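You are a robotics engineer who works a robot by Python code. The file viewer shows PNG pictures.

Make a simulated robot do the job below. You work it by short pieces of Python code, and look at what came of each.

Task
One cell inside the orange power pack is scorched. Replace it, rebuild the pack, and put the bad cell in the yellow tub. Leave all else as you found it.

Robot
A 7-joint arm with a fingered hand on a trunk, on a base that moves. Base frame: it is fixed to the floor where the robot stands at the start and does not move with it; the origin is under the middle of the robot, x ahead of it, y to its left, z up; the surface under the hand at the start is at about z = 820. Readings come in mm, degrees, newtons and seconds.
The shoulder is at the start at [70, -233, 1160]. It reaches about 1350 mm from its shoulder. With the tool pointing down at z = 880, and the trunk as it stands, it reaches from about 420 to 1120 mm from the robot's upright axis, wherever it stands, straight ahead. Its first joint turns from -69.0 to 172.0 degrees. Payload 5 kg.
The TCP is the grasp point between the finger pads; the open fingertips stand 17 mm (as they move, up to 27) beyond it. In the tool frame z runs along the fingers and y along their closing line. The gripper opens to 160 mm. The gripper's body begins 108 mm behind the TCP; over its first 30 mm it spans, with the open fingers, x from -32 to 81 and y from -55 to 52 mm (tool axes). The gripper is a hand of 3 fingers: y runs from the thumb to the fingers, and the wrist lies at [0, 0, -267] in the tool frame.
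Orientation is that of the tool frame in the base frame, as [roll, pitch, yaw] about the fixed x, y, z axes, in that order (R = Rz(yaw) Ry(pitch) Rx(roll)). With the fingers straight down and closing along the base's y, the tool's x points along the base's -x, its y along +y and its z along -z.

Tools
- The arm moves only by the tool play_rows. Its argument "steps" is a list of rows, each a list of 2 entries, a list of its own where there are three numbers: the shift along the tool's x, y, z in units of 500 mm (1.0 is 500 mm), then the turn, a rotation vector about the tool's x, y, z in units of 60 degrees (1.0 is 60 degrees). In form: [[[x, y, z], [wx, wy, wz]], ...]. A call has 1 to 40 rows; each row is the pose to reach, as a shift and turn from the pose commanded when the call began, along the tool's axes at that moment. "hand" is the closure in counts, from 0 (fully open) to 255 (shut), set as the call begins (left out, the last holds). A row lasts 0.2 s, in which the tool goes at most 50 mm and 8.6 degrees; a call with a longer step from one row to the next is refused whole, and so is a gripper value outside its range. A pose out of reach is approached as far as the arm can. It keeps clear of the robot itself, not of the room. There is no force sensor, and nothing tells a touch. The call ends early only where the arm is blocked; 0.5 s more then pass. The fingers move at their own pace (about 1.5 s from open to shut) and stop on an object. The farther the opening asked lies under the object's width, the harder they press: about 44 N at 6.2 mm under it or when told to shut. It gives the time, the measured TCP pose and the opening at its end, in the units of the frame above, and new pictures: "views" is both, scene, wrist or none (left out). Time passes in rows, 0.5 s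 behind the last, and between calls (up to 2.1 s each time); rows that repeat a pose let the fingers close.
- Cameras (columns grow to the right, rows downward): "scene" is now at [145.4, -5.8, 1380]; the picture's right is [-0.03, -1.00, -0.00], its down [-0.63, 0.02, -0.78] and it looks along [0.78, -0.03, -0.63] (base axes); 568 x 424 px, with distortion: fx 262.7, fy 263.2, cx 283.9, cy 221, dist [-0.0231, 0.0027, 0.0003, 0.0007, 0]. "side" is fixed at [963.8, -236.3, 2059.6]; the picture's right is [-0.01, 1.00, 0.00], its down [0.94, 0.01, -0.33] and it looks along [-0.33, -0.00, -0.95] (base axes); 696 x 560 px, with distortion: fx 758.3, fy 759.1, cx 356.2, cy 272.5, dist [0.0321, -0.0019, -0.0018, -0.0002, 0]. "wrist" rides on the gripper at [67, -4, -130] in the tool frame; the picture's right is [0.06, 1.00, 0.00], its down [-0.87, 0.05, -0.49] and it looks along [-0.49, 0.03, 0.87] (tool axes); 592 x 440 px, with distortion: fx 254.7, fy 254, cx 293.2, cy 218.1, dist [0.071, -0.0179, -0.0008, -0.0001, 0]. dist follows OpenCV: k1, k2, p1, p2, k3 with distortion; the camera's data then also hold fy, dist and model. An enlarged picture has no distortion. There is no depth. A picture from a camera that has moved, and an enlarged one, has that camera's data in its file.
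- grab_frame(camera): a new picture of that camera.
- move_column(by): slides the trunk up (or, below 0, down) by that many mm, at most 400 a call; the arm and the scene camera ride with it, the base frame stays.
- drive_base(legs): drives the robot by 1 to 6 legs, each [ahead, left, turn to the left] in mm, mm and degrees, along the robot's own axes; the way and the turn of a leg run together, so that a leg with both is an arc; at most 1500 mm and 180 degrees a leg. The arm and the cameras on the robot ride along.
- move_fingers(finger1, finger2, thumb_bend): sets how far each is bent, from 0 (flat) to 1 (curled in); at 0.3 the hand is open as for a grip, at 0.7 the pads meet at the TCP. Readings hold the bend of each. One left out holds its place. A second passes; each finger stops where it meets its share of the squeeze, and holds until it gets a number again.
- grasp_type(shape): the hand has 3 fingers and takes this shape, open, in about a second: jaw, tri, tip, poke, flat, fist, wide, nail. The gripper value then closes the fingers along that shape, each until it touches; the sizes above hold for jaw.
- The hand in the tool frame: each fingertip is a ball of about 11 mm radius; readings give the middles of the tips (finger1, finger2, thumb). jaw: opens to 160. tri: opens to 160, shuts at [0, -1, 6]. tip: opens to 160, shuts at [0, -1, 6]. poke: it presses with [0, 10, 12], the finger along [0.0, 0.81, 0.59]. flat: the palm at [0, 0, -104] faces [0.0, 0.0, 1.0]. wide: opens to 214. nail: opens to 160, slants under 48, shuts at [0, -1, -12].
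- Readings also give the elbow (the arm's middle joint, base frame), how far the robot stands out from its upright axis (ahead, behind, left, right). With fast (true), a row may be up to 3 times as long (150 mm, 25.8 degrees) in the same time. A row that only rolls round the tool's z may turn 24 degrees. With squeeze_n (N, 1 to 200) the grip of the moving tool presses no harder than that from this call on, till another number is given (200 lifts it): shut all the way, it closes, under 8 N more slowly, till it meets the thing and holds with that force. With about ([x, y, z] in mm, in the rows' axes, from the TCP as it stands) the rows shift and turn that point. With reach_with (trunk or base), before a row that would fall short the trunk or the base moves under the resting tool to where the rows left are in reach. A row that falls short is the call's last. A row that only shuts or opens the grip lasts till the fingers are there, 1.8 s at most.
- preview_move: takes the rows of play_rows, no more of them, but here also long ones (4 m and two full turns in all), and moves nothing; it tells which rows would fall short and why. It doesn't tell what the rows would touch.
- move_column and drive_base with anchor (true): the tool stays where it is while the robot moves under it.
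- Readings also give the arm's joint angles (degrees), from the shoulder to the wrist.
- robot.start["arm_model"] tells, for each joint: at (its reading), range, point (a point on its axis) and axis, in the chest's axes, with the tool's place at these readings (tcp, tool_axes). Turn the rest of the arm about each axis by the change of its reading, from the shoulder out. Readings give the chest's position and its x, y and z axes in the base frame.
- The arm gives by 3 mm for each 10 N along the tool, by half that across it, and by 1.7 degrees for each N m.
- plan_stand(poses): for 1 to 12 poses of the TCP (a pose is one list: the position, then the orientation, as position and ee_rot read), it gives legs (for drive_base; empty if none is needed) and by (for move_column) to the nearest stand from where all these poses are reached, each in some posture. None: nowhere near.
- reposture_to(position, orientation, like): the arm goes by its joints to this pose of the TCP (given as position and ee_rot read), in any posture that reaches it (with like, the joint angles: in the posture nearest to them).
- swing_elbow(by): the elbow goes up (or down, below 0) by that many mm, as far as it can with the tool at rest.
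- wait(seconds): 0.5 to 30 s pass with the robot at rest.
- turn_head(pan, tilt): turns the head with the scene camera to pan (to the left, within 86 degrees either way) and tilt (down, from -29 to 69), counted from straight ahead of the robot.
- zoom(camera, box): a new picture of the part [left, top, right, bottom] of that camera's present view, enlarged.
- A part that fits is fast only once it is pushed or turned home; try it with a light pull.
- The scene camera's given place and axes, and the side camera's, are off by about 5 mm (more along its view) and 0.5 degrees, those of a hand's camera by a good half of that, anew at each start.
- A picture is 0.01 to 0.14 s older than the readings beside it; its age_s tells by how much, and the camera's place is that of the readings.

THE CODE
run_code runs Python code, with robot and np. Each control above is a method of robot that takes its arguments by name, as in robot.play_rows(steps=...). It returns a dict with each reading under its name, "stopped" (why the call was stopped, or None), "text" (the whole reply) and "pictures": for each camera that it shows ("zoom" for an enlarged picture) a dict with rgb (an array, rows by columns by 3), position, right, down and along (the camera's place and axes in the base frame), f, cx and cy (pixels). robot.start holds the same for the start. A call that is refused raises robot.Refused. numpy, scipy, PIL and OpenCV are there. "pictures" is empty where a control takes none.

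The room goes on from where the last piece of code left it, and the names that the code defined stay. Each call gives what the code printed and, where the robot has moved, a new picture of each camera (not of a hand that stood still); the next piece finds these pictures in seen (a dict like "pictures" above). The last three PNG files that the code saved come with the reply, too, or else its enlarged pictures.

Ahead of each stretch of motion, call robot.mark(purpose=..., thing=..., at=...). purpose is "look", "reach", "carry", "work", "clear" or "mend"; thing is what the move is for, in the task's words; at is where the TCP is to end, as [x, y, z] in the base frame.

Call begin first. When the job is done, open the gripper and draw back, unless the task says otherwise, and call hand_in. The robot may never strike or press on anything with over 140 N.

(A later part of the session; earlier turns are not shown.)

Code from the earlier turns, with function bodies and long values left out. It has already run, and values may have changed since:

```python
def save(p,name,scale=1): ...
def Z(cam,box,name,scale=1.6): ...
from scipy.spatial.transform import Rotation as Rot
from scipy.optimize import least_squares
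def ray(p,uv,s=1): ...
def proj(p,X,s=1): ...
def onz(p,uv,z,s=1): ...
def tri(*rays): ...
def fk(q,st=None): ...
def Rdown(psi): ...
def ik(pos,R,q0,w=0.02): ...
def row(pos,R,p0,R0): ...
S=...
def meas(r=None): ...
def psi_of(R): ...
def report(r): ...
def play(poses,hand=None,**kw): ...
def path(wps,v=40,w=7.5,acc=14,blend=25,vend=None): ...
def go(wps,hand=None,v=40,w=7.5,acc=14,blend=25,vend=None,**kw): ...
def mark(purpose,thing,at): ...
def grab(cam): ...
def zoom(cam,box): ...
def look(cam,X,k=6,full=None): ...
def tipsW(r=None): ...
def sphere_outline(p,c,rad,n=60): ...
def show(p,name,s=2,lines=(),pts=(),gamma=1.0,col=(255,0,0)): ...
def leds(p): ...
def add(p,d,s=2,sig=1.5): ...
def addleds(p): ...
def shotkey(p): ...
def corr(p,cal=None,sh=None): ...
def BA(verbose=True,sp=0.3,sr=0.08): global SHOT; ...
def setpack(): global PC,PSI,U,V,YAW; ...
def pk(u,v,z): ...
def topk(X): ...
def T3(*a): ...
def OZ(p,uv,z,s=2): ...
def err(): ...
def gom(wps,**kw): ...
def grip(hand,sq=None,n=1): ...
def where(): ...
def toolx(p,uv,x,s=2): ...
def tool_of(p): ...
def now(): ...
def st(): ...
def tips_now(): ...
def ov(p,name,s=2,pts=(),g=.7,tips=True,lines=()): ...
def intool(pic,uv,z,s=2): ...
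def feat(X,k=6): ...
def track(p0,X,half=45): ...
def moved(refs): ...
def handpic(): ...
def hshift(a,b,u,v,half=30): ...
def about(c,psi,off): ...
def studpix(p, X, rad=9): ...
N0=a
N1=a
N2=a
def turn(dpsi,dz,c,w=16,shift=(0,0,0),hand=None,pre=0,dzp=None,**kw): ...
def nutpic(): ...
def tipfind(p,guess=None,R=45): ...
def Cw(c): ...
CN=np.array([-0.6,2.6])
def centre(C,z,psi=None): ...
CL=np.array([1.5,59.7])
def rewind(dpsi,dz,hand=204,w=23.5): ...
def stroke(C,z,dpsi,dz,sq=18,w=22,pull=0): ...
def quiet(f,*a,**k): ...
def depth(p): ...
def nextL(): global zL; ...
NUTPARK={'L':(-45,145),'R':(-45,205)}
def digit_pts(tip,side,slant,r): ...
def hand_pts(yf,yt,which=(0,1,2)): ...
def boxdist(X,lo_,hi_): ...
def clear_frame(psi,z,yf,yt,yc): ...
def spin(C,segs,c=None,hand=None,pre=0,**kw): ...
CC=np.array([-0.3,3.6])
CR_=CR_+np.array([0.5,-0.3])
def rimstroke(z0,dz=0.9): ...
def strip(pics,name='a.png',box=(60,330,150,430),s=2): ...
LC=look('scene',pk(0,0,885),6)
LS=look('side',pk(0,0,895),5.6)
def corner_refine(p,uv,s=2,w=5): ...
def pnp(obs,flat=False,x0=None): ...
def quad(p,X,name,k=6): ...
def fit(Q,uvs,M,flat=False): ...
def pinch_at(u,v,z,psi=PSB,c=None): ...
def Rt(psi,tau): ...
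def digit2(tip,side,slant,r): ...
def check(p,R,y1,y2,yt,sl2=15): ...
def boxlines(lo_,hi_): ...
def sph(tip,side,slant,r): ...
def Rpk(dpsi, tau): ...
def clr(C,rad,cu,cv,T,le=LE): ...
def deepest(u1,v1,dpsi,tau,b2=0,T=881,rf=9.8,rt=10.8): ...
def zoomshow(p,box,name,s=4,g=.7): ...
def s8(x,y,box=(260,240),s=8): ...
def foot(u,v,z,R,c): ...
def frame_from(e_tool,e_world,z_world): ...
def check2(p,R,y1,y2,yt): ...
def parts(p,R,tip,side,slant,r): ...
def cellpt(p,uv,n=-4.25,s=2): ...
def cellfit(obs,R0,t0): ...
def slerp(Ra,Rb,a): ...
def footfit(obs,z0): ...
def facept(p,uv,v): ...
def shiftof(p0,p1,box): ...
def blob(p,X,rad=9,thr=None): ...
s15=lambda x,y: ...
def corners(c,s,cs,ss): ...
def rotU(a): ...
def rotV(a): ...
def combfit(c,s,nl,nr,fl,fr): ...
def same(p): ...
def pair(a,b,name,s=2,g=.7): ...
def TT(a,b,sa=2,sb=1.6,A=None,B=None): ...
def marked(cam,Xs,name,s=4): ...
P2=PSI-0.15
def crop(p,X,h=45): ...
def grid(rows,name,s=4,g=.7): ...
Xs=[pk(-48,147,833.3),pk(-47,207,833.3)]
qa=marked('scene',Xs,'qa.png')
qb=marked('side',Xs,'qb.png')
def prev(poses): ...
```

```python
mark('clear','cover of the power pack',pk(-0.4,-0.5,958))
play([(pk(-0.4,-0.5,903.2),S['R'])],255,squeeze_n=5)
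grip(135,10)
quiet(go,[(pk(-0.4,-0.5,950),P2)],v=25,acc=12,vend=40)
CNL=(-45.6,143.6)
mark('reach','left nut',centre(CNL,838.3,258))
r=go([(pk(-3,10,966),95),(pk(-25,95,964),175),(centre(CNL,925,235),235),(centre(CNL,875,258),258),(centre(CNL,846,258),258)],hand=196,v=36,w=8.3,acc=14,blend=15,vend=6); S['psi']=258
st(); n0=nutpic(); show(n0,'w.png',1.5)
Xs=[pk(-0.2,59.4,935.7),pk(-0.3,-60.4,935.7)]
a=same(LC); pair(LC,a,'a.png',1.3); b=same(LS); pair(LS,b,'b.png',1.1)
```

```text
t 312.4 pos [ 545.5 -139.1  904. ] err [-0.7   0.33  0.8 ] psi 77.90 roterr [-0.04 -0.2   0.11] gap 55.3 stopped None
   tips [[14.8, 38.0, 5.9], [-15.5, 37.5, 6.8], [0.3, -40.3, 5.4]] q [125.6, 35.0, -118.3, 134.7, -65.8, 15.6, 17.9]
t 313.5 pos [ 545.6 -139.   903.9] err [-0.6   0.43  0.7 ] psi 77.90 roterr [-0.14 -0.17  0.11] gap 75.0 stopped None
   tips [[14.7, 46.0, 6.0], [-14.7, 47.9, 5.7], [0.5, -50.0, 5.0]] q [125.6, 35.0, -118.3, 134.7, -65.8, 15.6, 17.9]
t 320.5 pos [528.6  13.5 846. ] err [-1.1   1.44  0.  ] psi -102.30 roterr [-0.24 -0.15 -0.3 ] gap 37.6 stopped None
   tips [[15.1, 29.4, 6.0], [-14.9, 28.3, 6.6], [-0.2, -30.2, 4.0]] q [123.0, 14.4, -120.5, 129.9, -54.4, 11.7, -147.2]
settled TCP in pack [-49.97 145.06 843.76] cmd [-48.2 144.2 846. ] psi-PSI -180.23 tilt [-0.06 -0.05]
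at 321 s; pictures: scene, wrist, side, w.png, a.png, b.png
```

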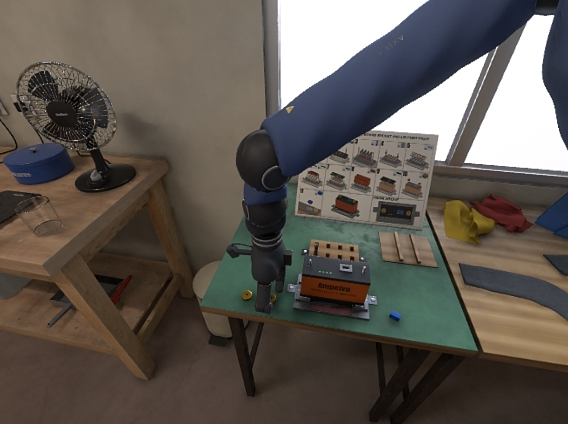

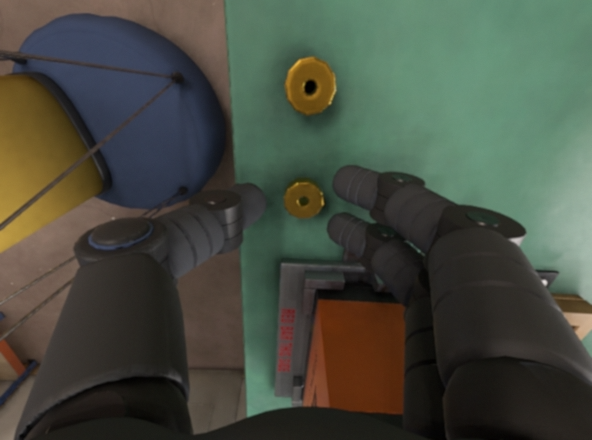

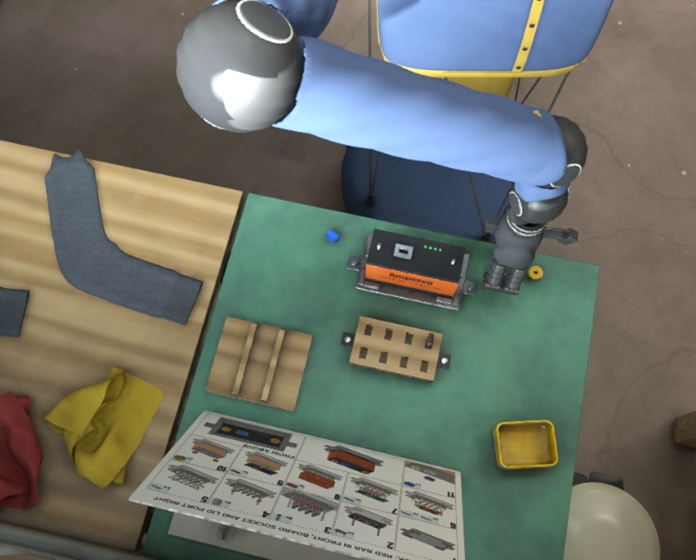

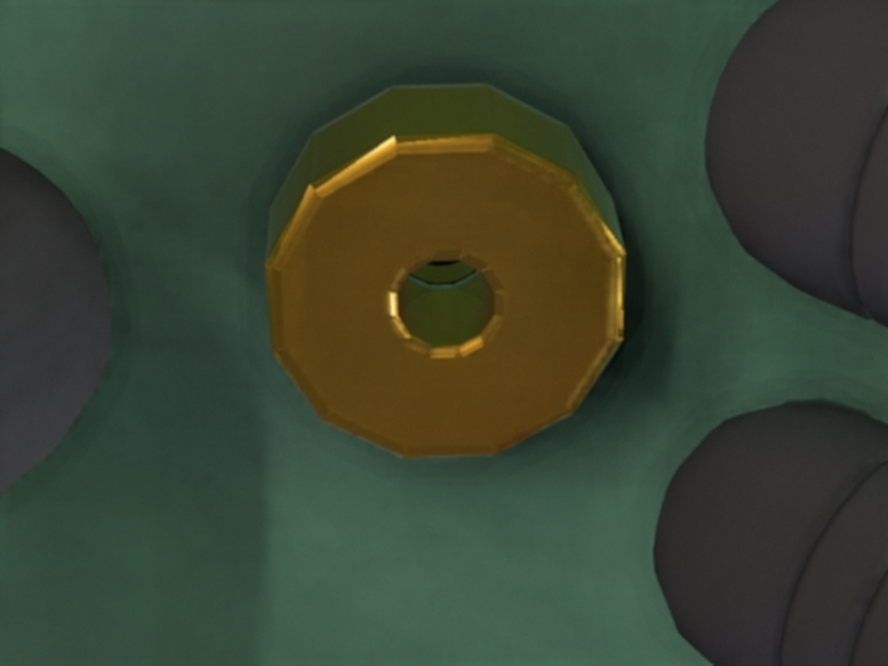

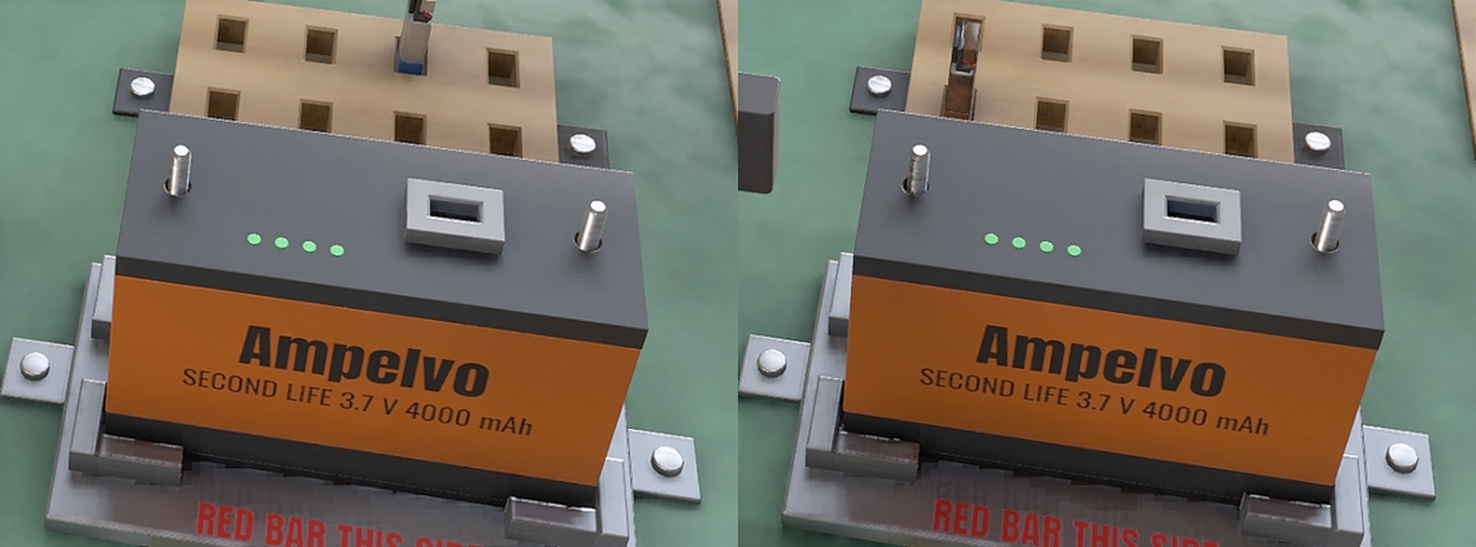

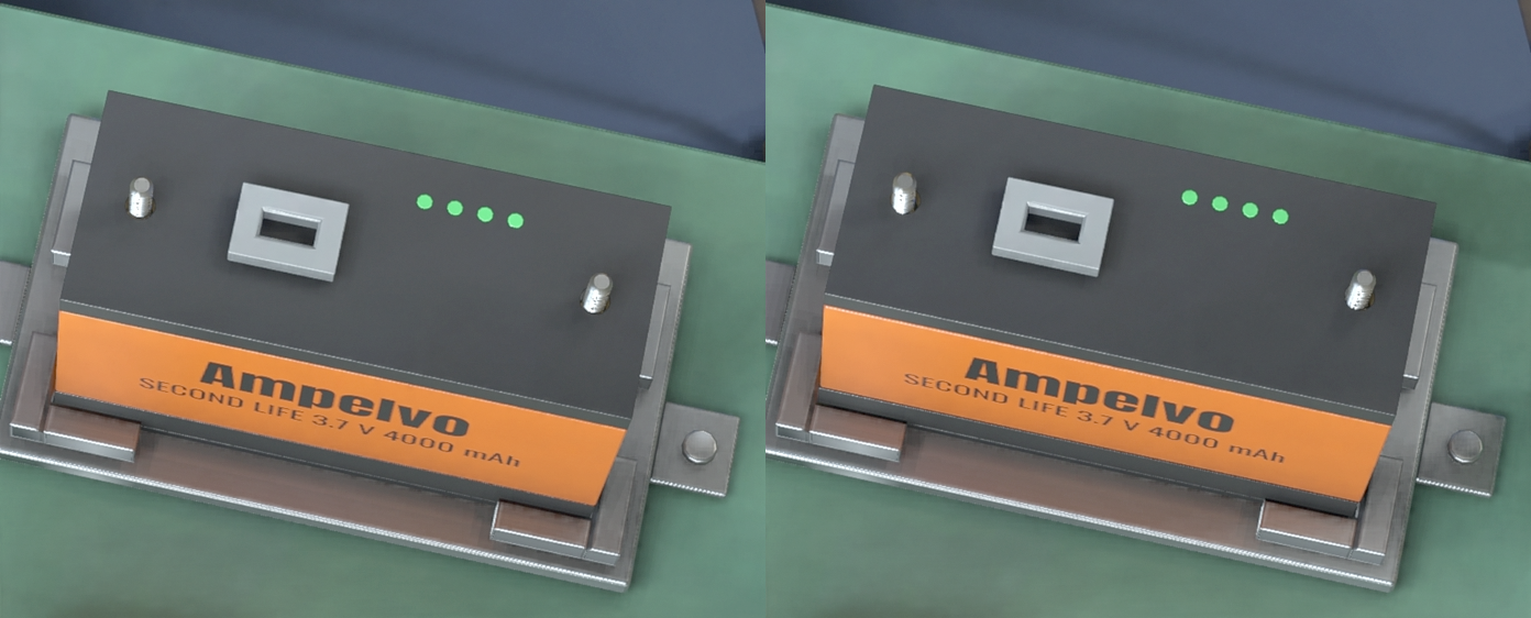

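```python
for z in (11.5,12.6,13.5): print(intool(n0,(447,303),z,1.5))
Xs=[pk(-0.2,59.4,935.7),pk(-0.3,-60.4,935.7)]
qa=marked('scene',Xs,'qa.png'); qb=marked('side',Xs,'qb.png')
```

```text
[-0.81  3.83 11.5 ]
[-1.33  3.91 12.6 ]
[-1.76  3.97 13.5 ]
at 321 s; pictures: qa.png, qb.png
```

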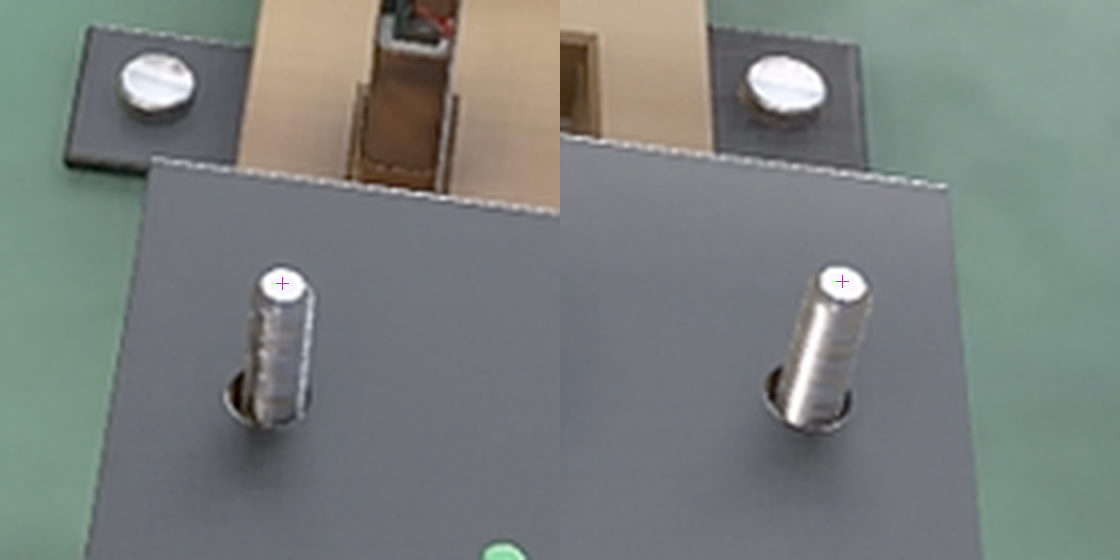

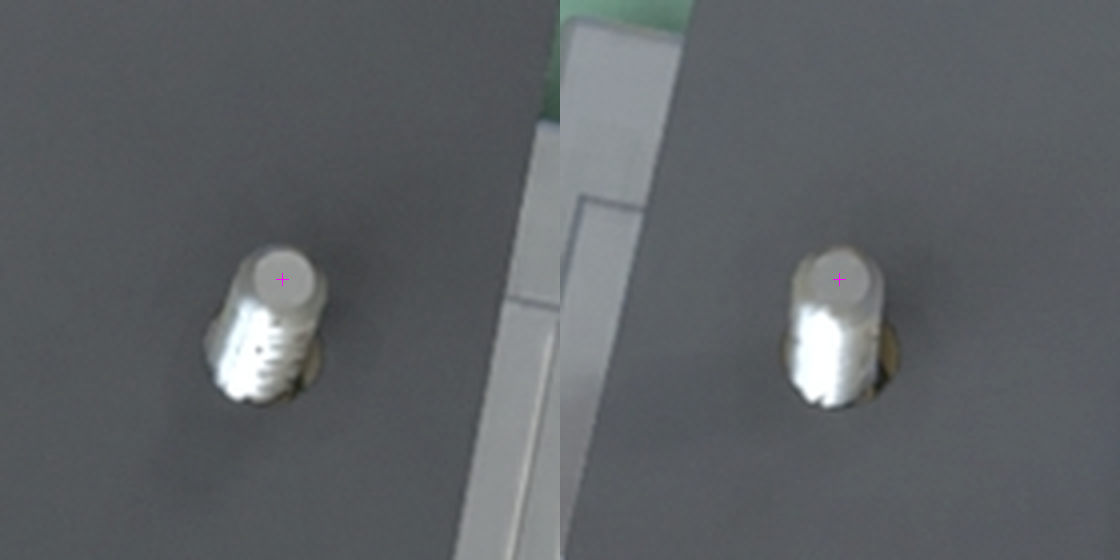

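```python
CNL=(-44.4,143.0)
quiet(go,[(centre(CNL,838.6,258),258)],v=6,acc=4)
r=grip(255,12); n1=nutpic()
CL=np.array([0.5,58.8])
mark('carry','left nut',centre(CL,944,258))
r=go([(centre(CNL,935,258),258),(centre((-25,105),968,258),258),(centre(CL+[0,6],968,258),258),(centre(CL,960,258),258)],v=34,acc=9,blend=12,vend=4)
st(); n2=nutpic(); pair(n1,n2,'w.png',1.3)
cs=look('scene',pk(0,60,940),6); show(cs,'s.png',2,gamma=.7)
cd=look('side',pk(0,60,940),6); show(cd,'d.png',1.6,gamma=.7)
```

```text
t 322.9 pos [528.3  12.7 838.1] err [-2.45  1.48 -0.5 ] psi -102.30 roterr [-0.24 -0.15 -0.3 ] gap 15.0 stopped None
   tips [[14.7, 15.1, 6.1], [-14.7, 15.6, 5.8], [0.3, -19.7, 3.7]] q [122.5, 14.3, -120.8, 129.8, -54.4, 11.0, -147.3]
t 325.8 pos [557.1 -79.7 961.1] err [0.04 0.8  1.1 ] psi -101.80 roterr [ 0.18 -0.14  0.2 ] gap 14.8 stopped None
   tips [[15.5, 15.3, 5.9], [-14.7, 15.6, 5.8], [0.1, -18.8, 4.2]] q [134.2, 27.0, -120.9, 130.9, -58.6, 23.5, -158.3]
settled TCP in pack [ -2.76  61.98 960.14] cmd [ -2.1  59.4 960. ] psi-PSI -179.70 tilt [ 0.11 -0.23]
at 326 s; pictures: scene, wrist, side, w.png, s.png, d.png
```

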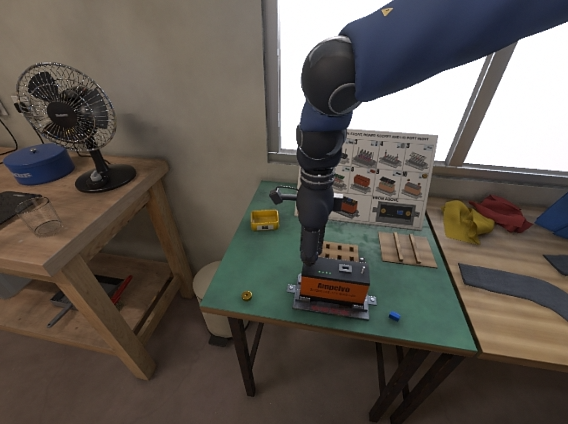

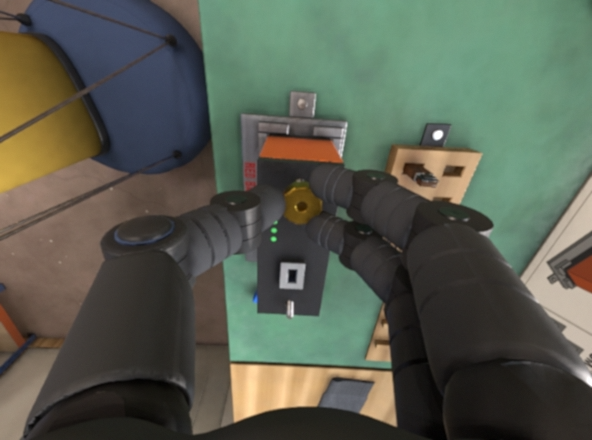

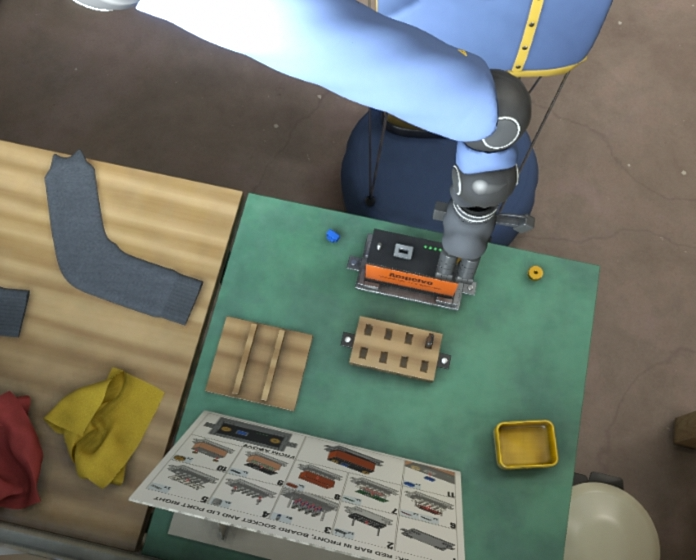

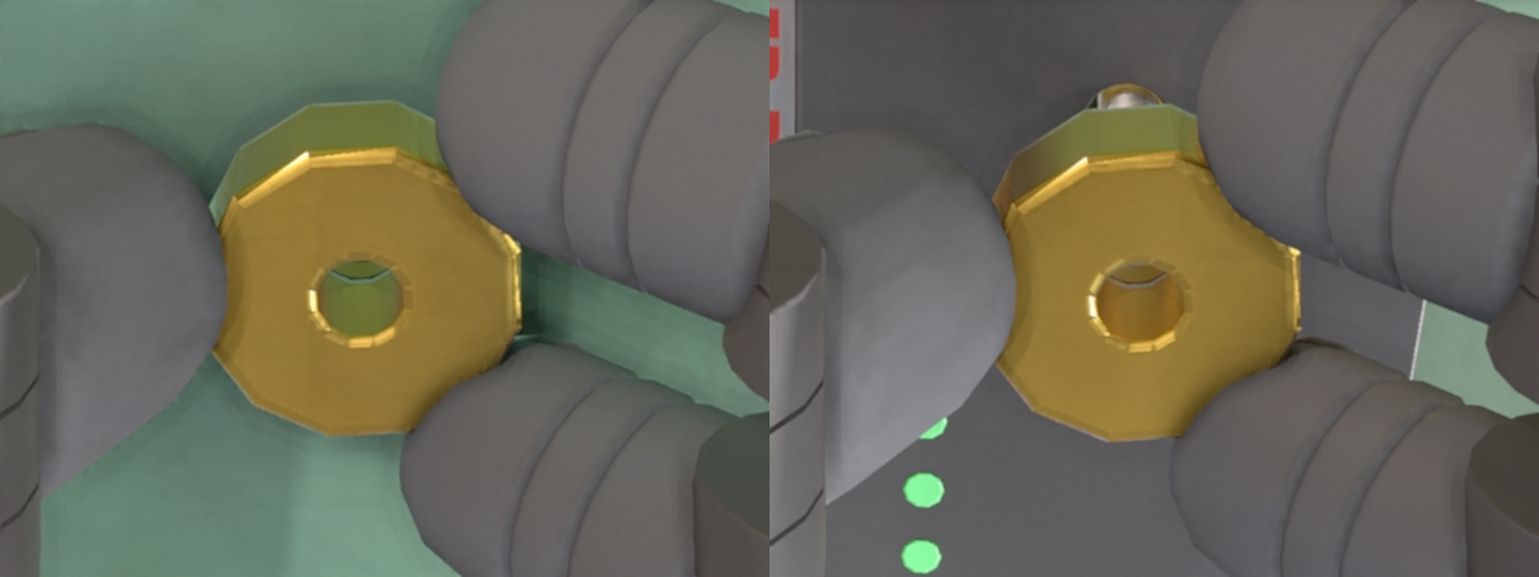

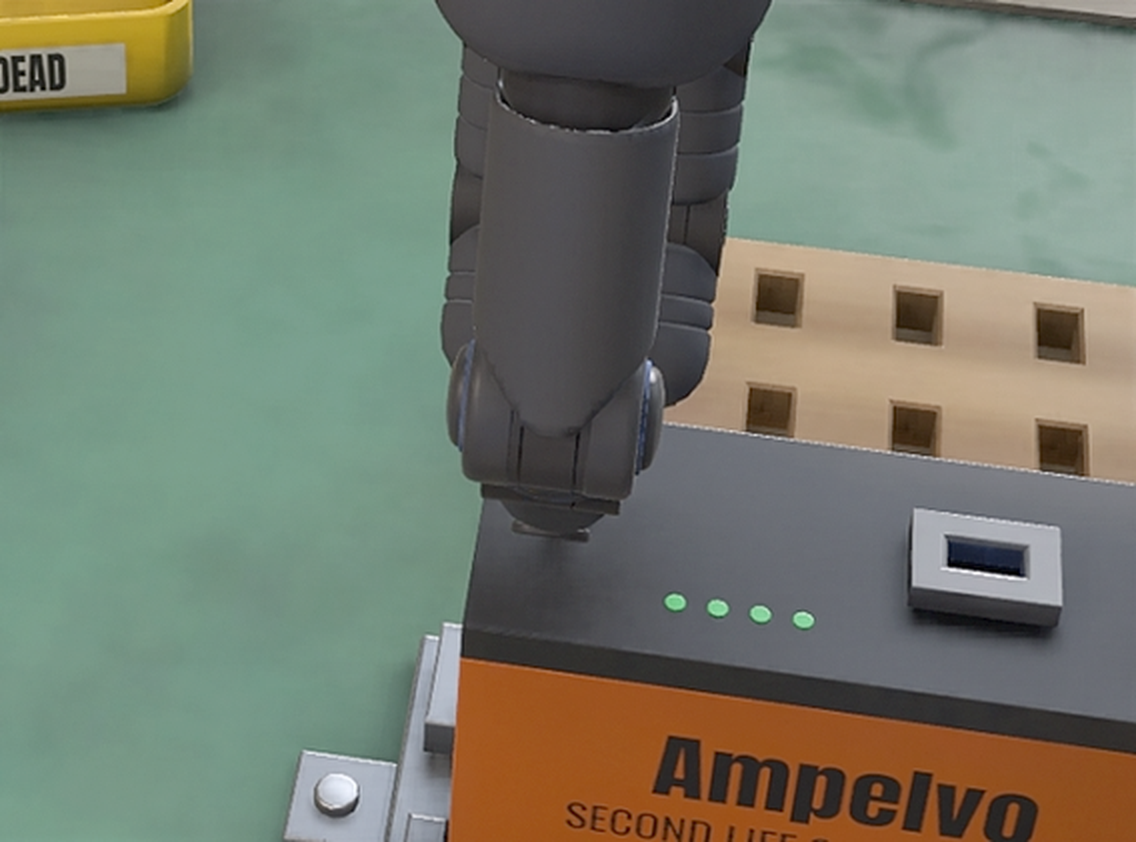

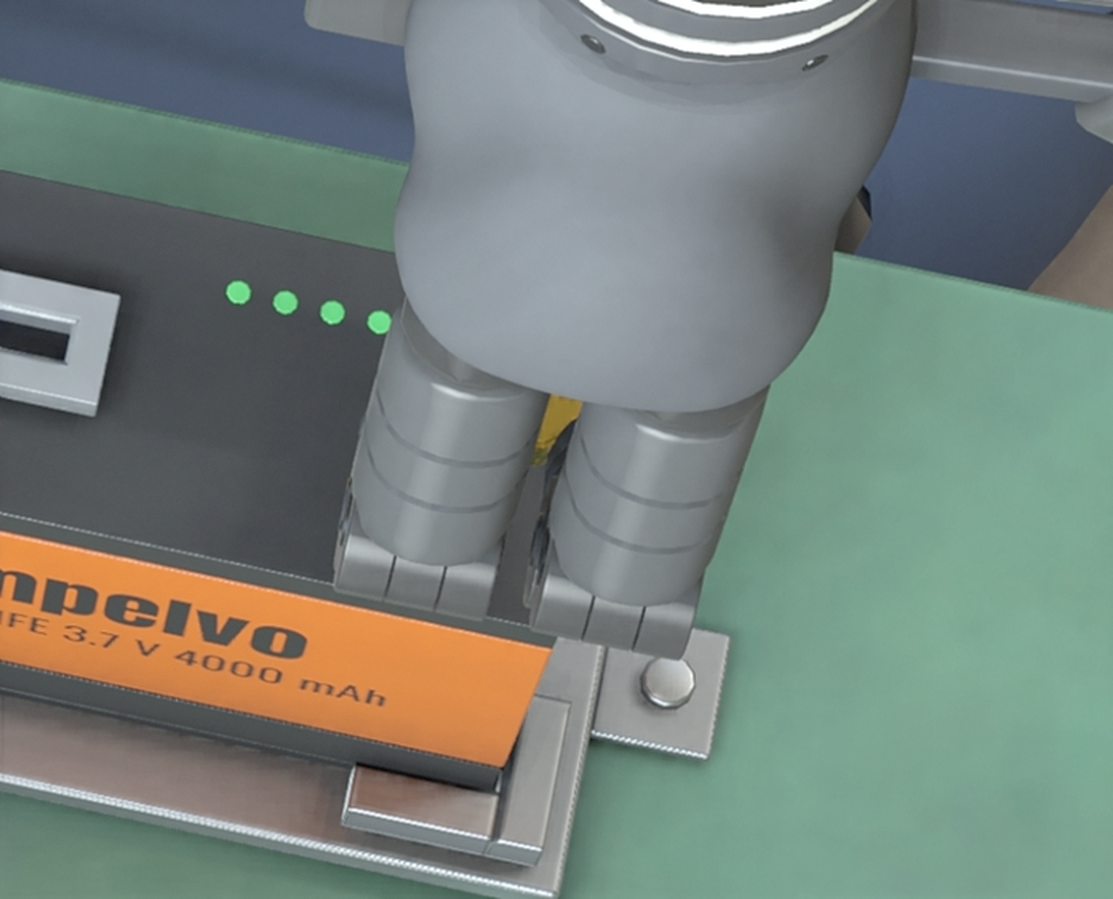

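```python
wz=zoom('wrist',[180,140,425,322]); show(wz,'w.png',2.2,gamma=.55)
zoomshow(a,[60,40,540,300],'a.png',3); zoomshow(b,[20,50,640,410],'b.png',2)
```

```text
at 326 s; pictures: w.png, a.png, b.png
```

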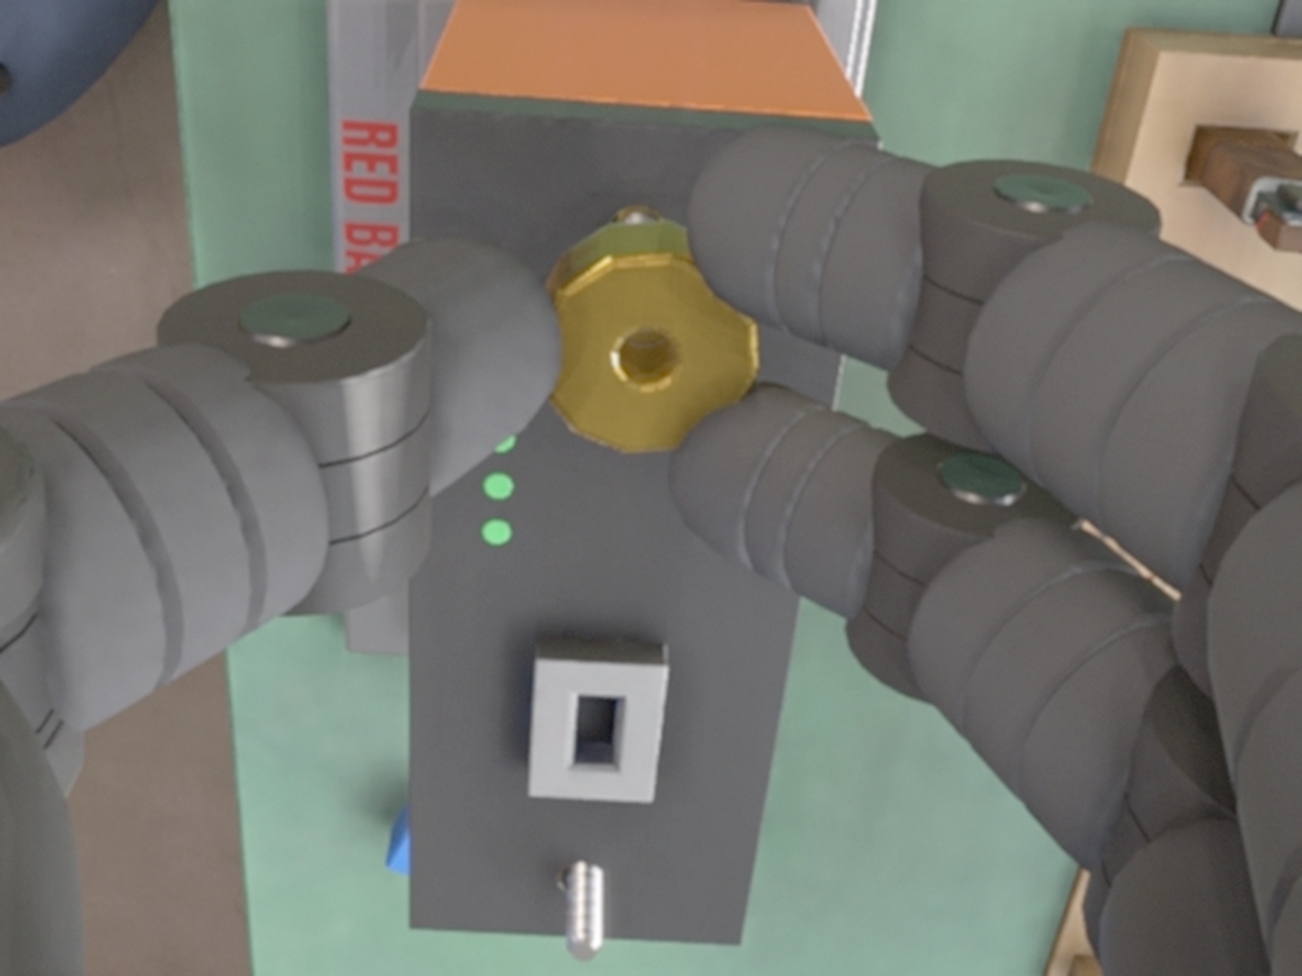

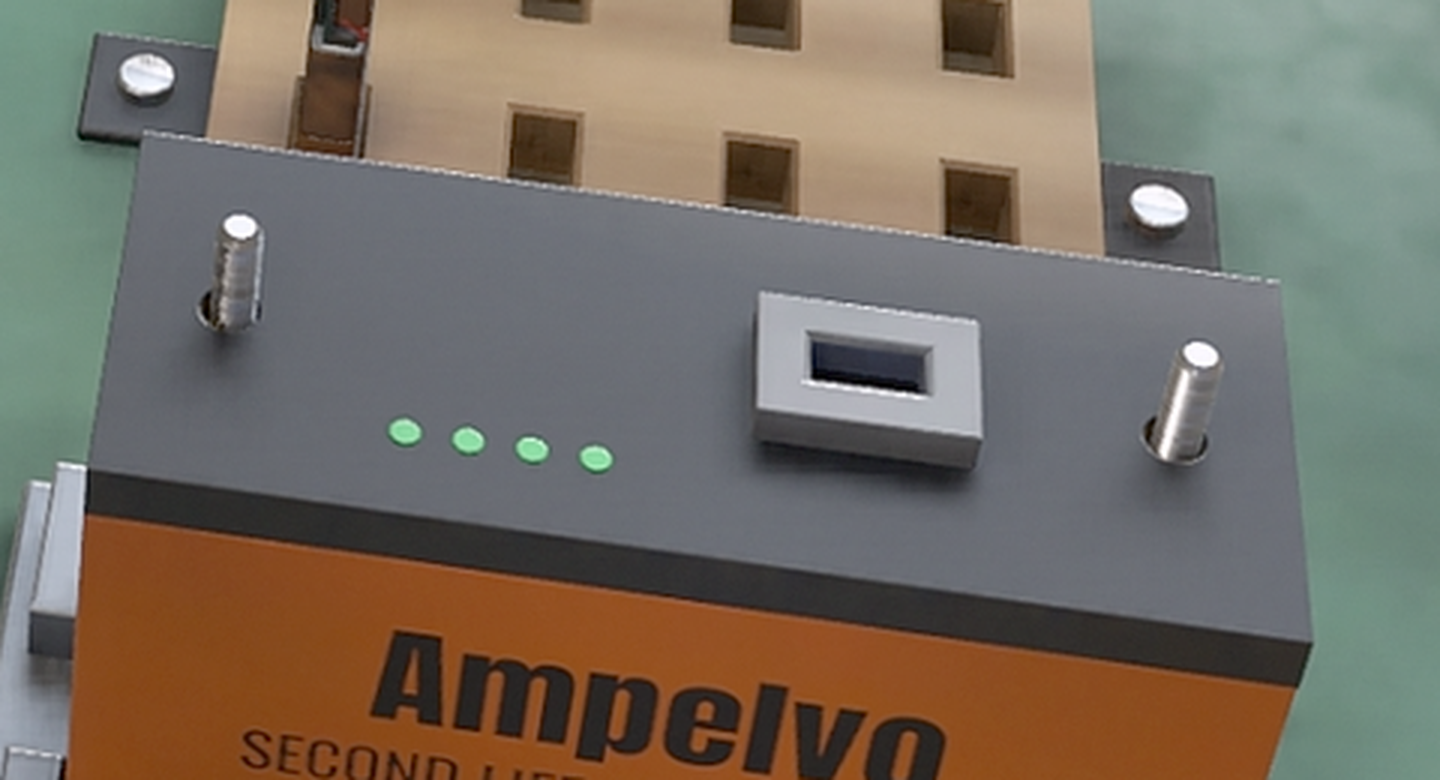

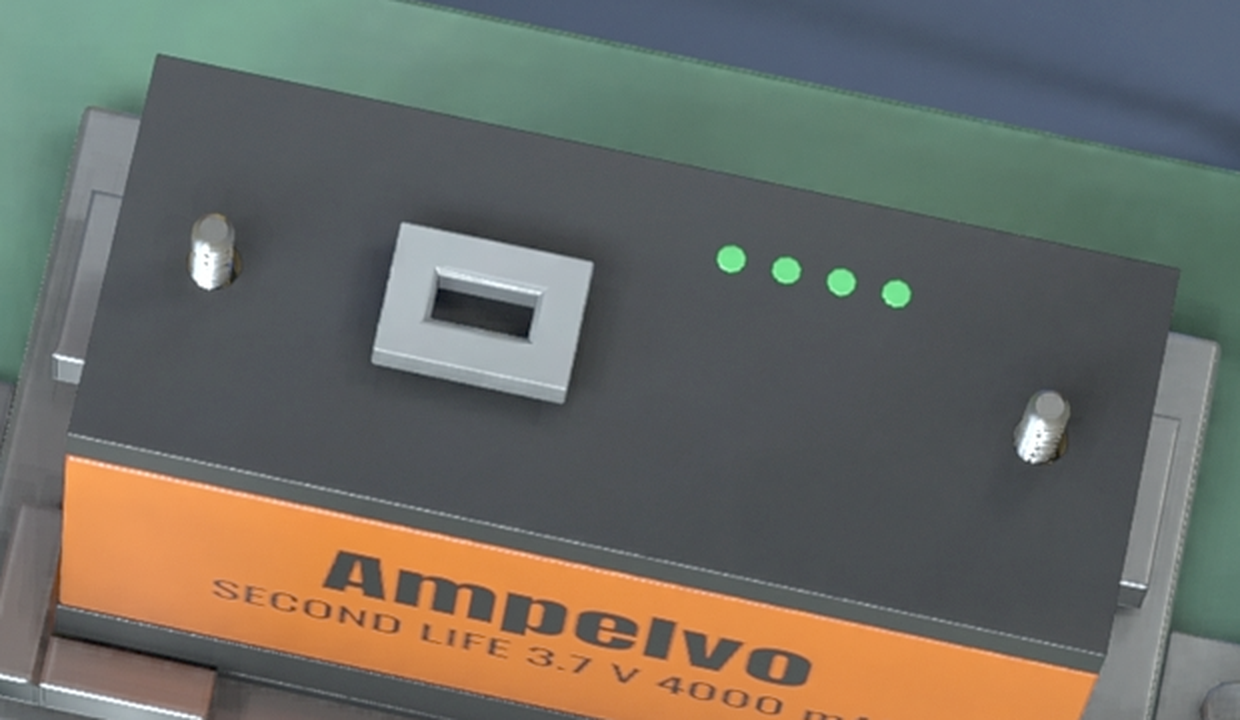

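```python
def zs(xy,box,s): return ((xy[0]/s+box[0])*2,(xy[1]/s+box[1])*2)
LF={}
for n,pa,pb in [('nL',(87,469),(1180,269)),('nR',(1313,642),(157,54)),('fL',(144,129),(1106,655)),('fR',(1281,281),(69,434)),
 ('led1',(405,431),(896,294)),('led2',(468,440),(841,282)),('led3',(532,449),(786,270)),('led4',(596,458),(731,259)),
 ('pnL',(755,408),(594,262)),('pnR',(982,438),(401,223)),('pfL',(759,291),(567,389)),('pfR',(979,319),(373,349)),('sL',(239,226),(1049,406)),('sR',(1201,354),(215,227))]:
    X,e=TT(zs(pa,(60,40),3),zs(pb,(20,50),2),2,2,a,b); LF[n]=X; print(n,X,e)
def handpose(p,obs,s):
    """tool pose in the pack frame from known pack points seen by the hand camera"""
    tp,tR=tool_of(p); rs=[]
    for uv,X in obs:
        o,d=ray(corr(p,sh=np.zeros(6)),uv,s); rs.append((tR.T@(o-tp),tR.T@d,pk(*X)))
    def f(x):
        R=Rot.from_rotvec(np.radians(x[3:])).as_matrix()@tR; P=tp+x[:3]
        return np.r_[np.ravel([np.cross(X-(P+R@o),R@d) for o,d,X in rs]),x[3:]*0.5]
    so=least_squares(f,np.zeros(6)); x=so.x; print('res',np.abs(so.fun).max().round(2),'drot',x[3:])
    return tp+x[:3],Rot.from_rotvec(np.radians(x[3:])).as_matrix()@tR
P,R=handpose(wz,[((412,107),LF['nL']),((880,139),LF['fL']),((411,927),LF['nR']),((741,944),LF['fR']),((498,486),LF['led3']),((496,532),LF['led4']),((529,796),LF['pnR']),((653,801),LF['pfR']),((535,659),LF['pnL']),((668,664),LF['pfL'])],2.2)
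print('tool',topk(P),'cmd',topk(S['p']))
for z in (4.5,5.0,5.5):
    c=intool(n2,(1140-770,304),z,1.3); print(z,c,topk(P+R@c),topk(P+R@(c+[0,0,14])))
print('stud in tool',R.T@(pk(*LF['sL'])-P))
```

```text
nL [-30.68  74.79 920.23] [0.17, 0.17]
nR [-30.84 -74.77 920.33] [0.11, 0.11]
fL [ 28.96  74.65 920.66] [0.12, 0.12]
fR [ 28.63 -74.88 920.25] [0.25, 0.25]
led1 [-17.8   35.89 920.76] [0.11, 0.11]
led2 [-17.86  27.92 920.77] [0.08, 0.08]
led3 [-17.92  19.9  920.81] [0.09, 0.09]
led4 [-17.87  11.91 920.73] [0.11, 0.11]
pnL [-10.98  -7.06 926.25] [0.05, 0.05]
pnR [-10.77 -35.02 926.19] [0.04, 0.04]
pfL [  8.76  -7.12 926.47] [0.11, 0.11]
pfR [  8.92 -35.01 926.51] [0.01, 0.01]
sL [ -0.32  59.49 935.38] [0.05, 0.05]
sR [ -0.72 -60.35 935.75] [0.1, 0.1]
res 0.29 drot [-0.02 -0.07 -0.12]
tool [ -2.85  60.36 960.31] cmd [ -2.1  59.4 960. ]
4.5 [-1.    2.31  4.5 ] [ -0.51  59.38 955.82] [ -0.44  59.42 941.82]
5.0 [-1.25  2.35  5.  ] [ -0.48  59.13 955.32] [ -0.41  59.16 941.32]
5.5 [-1.5   2.38  5.5 ] [ -0.44  58.88 954.82] [ -0.37  58.91 940.82]
stud in tool [-0.94  2.4  24.94]
at 326 s; pictures: none, as the robot has not moved
```

```python
CN=np.array([-1.1,2.4]); CL=np.array([0.55,58.6])
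r=go([(centre(CL,957,258),258),(centre(CL,942.8,258),258)],v=4,acc=2,blend=1,vend=1.2)
st(); n3=nutpic(); pair(n2,n3,'w.png',1.3)
wz=zoom('wrist',[180,140,425,322]); show(wz,'a.png',2.2,gamma=.55)
```

```text
t 327.3 pos [556.1 -79.7 943.8] err [-1.26  0.56  1.  ] psi -101.80 roterr [ 0.08 -0.12  0.2 ] gap 14.7 stopped None
   tips [[15.5, 15.3, 5.9], [-14.7, 15.6, 5.8], [0.1, -18.8, 4.2]] q [132.6, 26.6, -121.3, 131.2, -58.3, 21.6, -158.0]
settled TCP in pack [ -3.18  61.6  943.86] cmd [ -1.85  59.7  942.8 ] psi-PSI -179.83 tilt [ 0.1  -0.12]
at 327 s; pictures: scene, wrist, side, w.png, a.png
```

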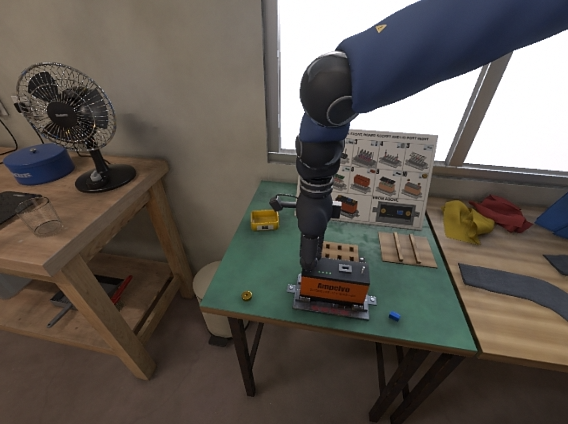

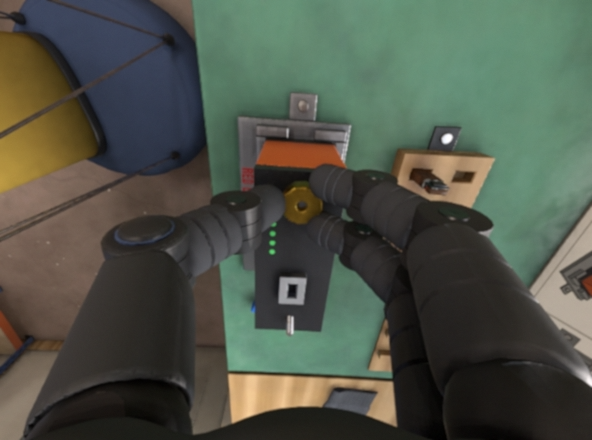

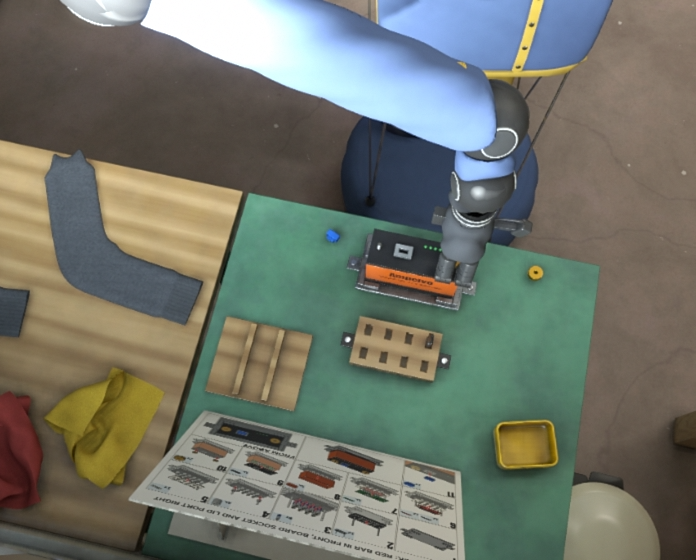

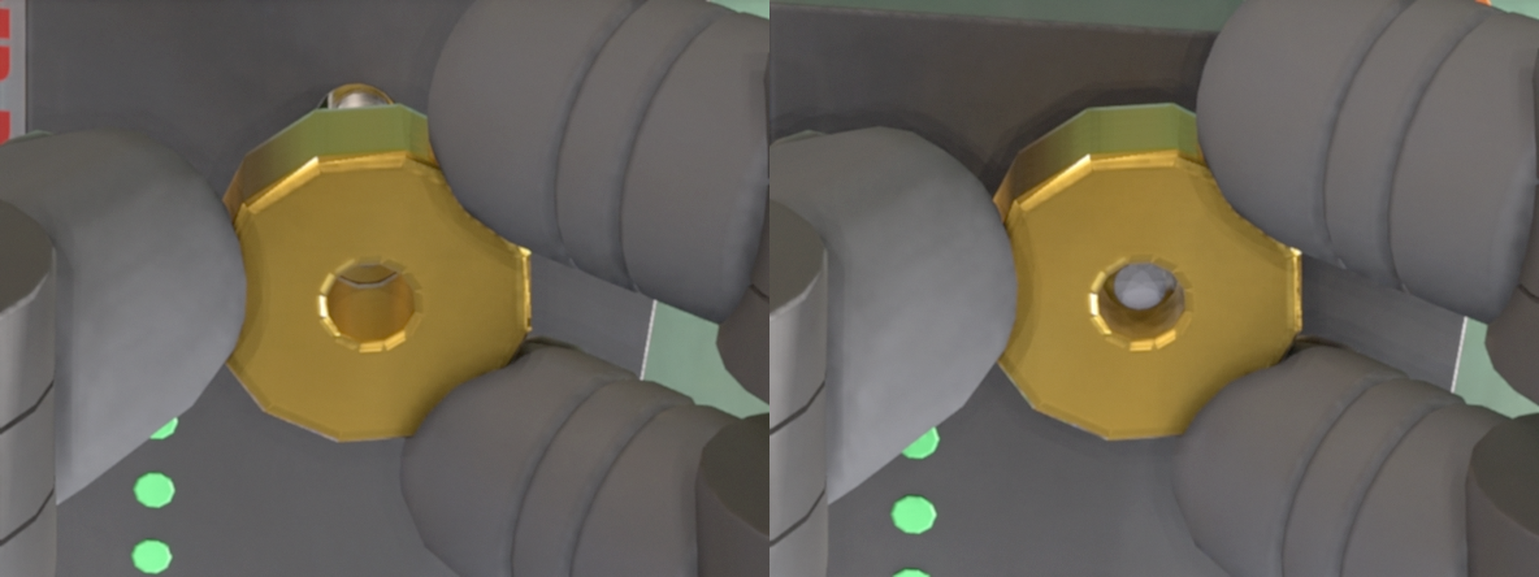

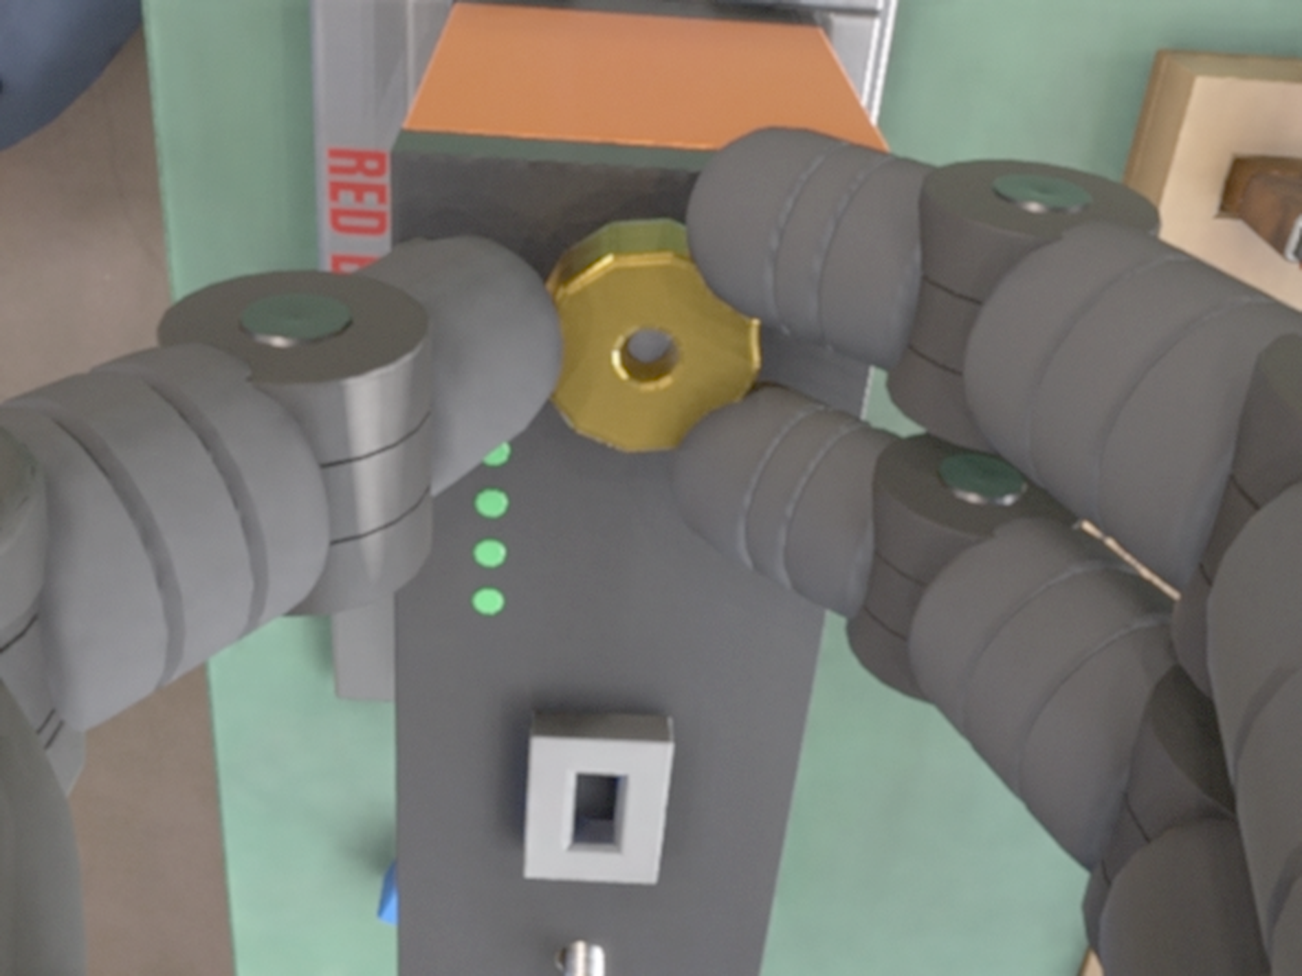

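```python
mark('work','left nut',centre(CL,939.5,258))
r=turn(-326,-1.0,CN,w=20,dzp=lambda a:-0.9*min(1,a*6))
st(); n4=nutpic(); pair(n3,n4,'w.png',1.3); print(tipfind(n3),tipfind(n4))
```

```text
t 331.5 pos [556.3 -80.2 942.1] err [-0.54  1.51  1.2 ] psi -68.10 roterr [ 0.11 -0.28 -0.1 ] gap 14.3 stopped None
   tips [[15.5, 15.3, 5.9], [-14.7, 15.6, 5.8], [0.1, -18.8, 4.2]] q [123.3, 30.5, -109.6, 131.0, -70.1, 19.6, 167.3]
settled TCP in pack [ -2.96  60.69 941.16] cmd [ -2.05  58.17 940.9 ] psi-PSI -146.09 tilt [ 0.15 -0.25]
[285.99 219.41] [288.6  230.61]
at 331 s; pictures: scene, wrist, side, w.png
```

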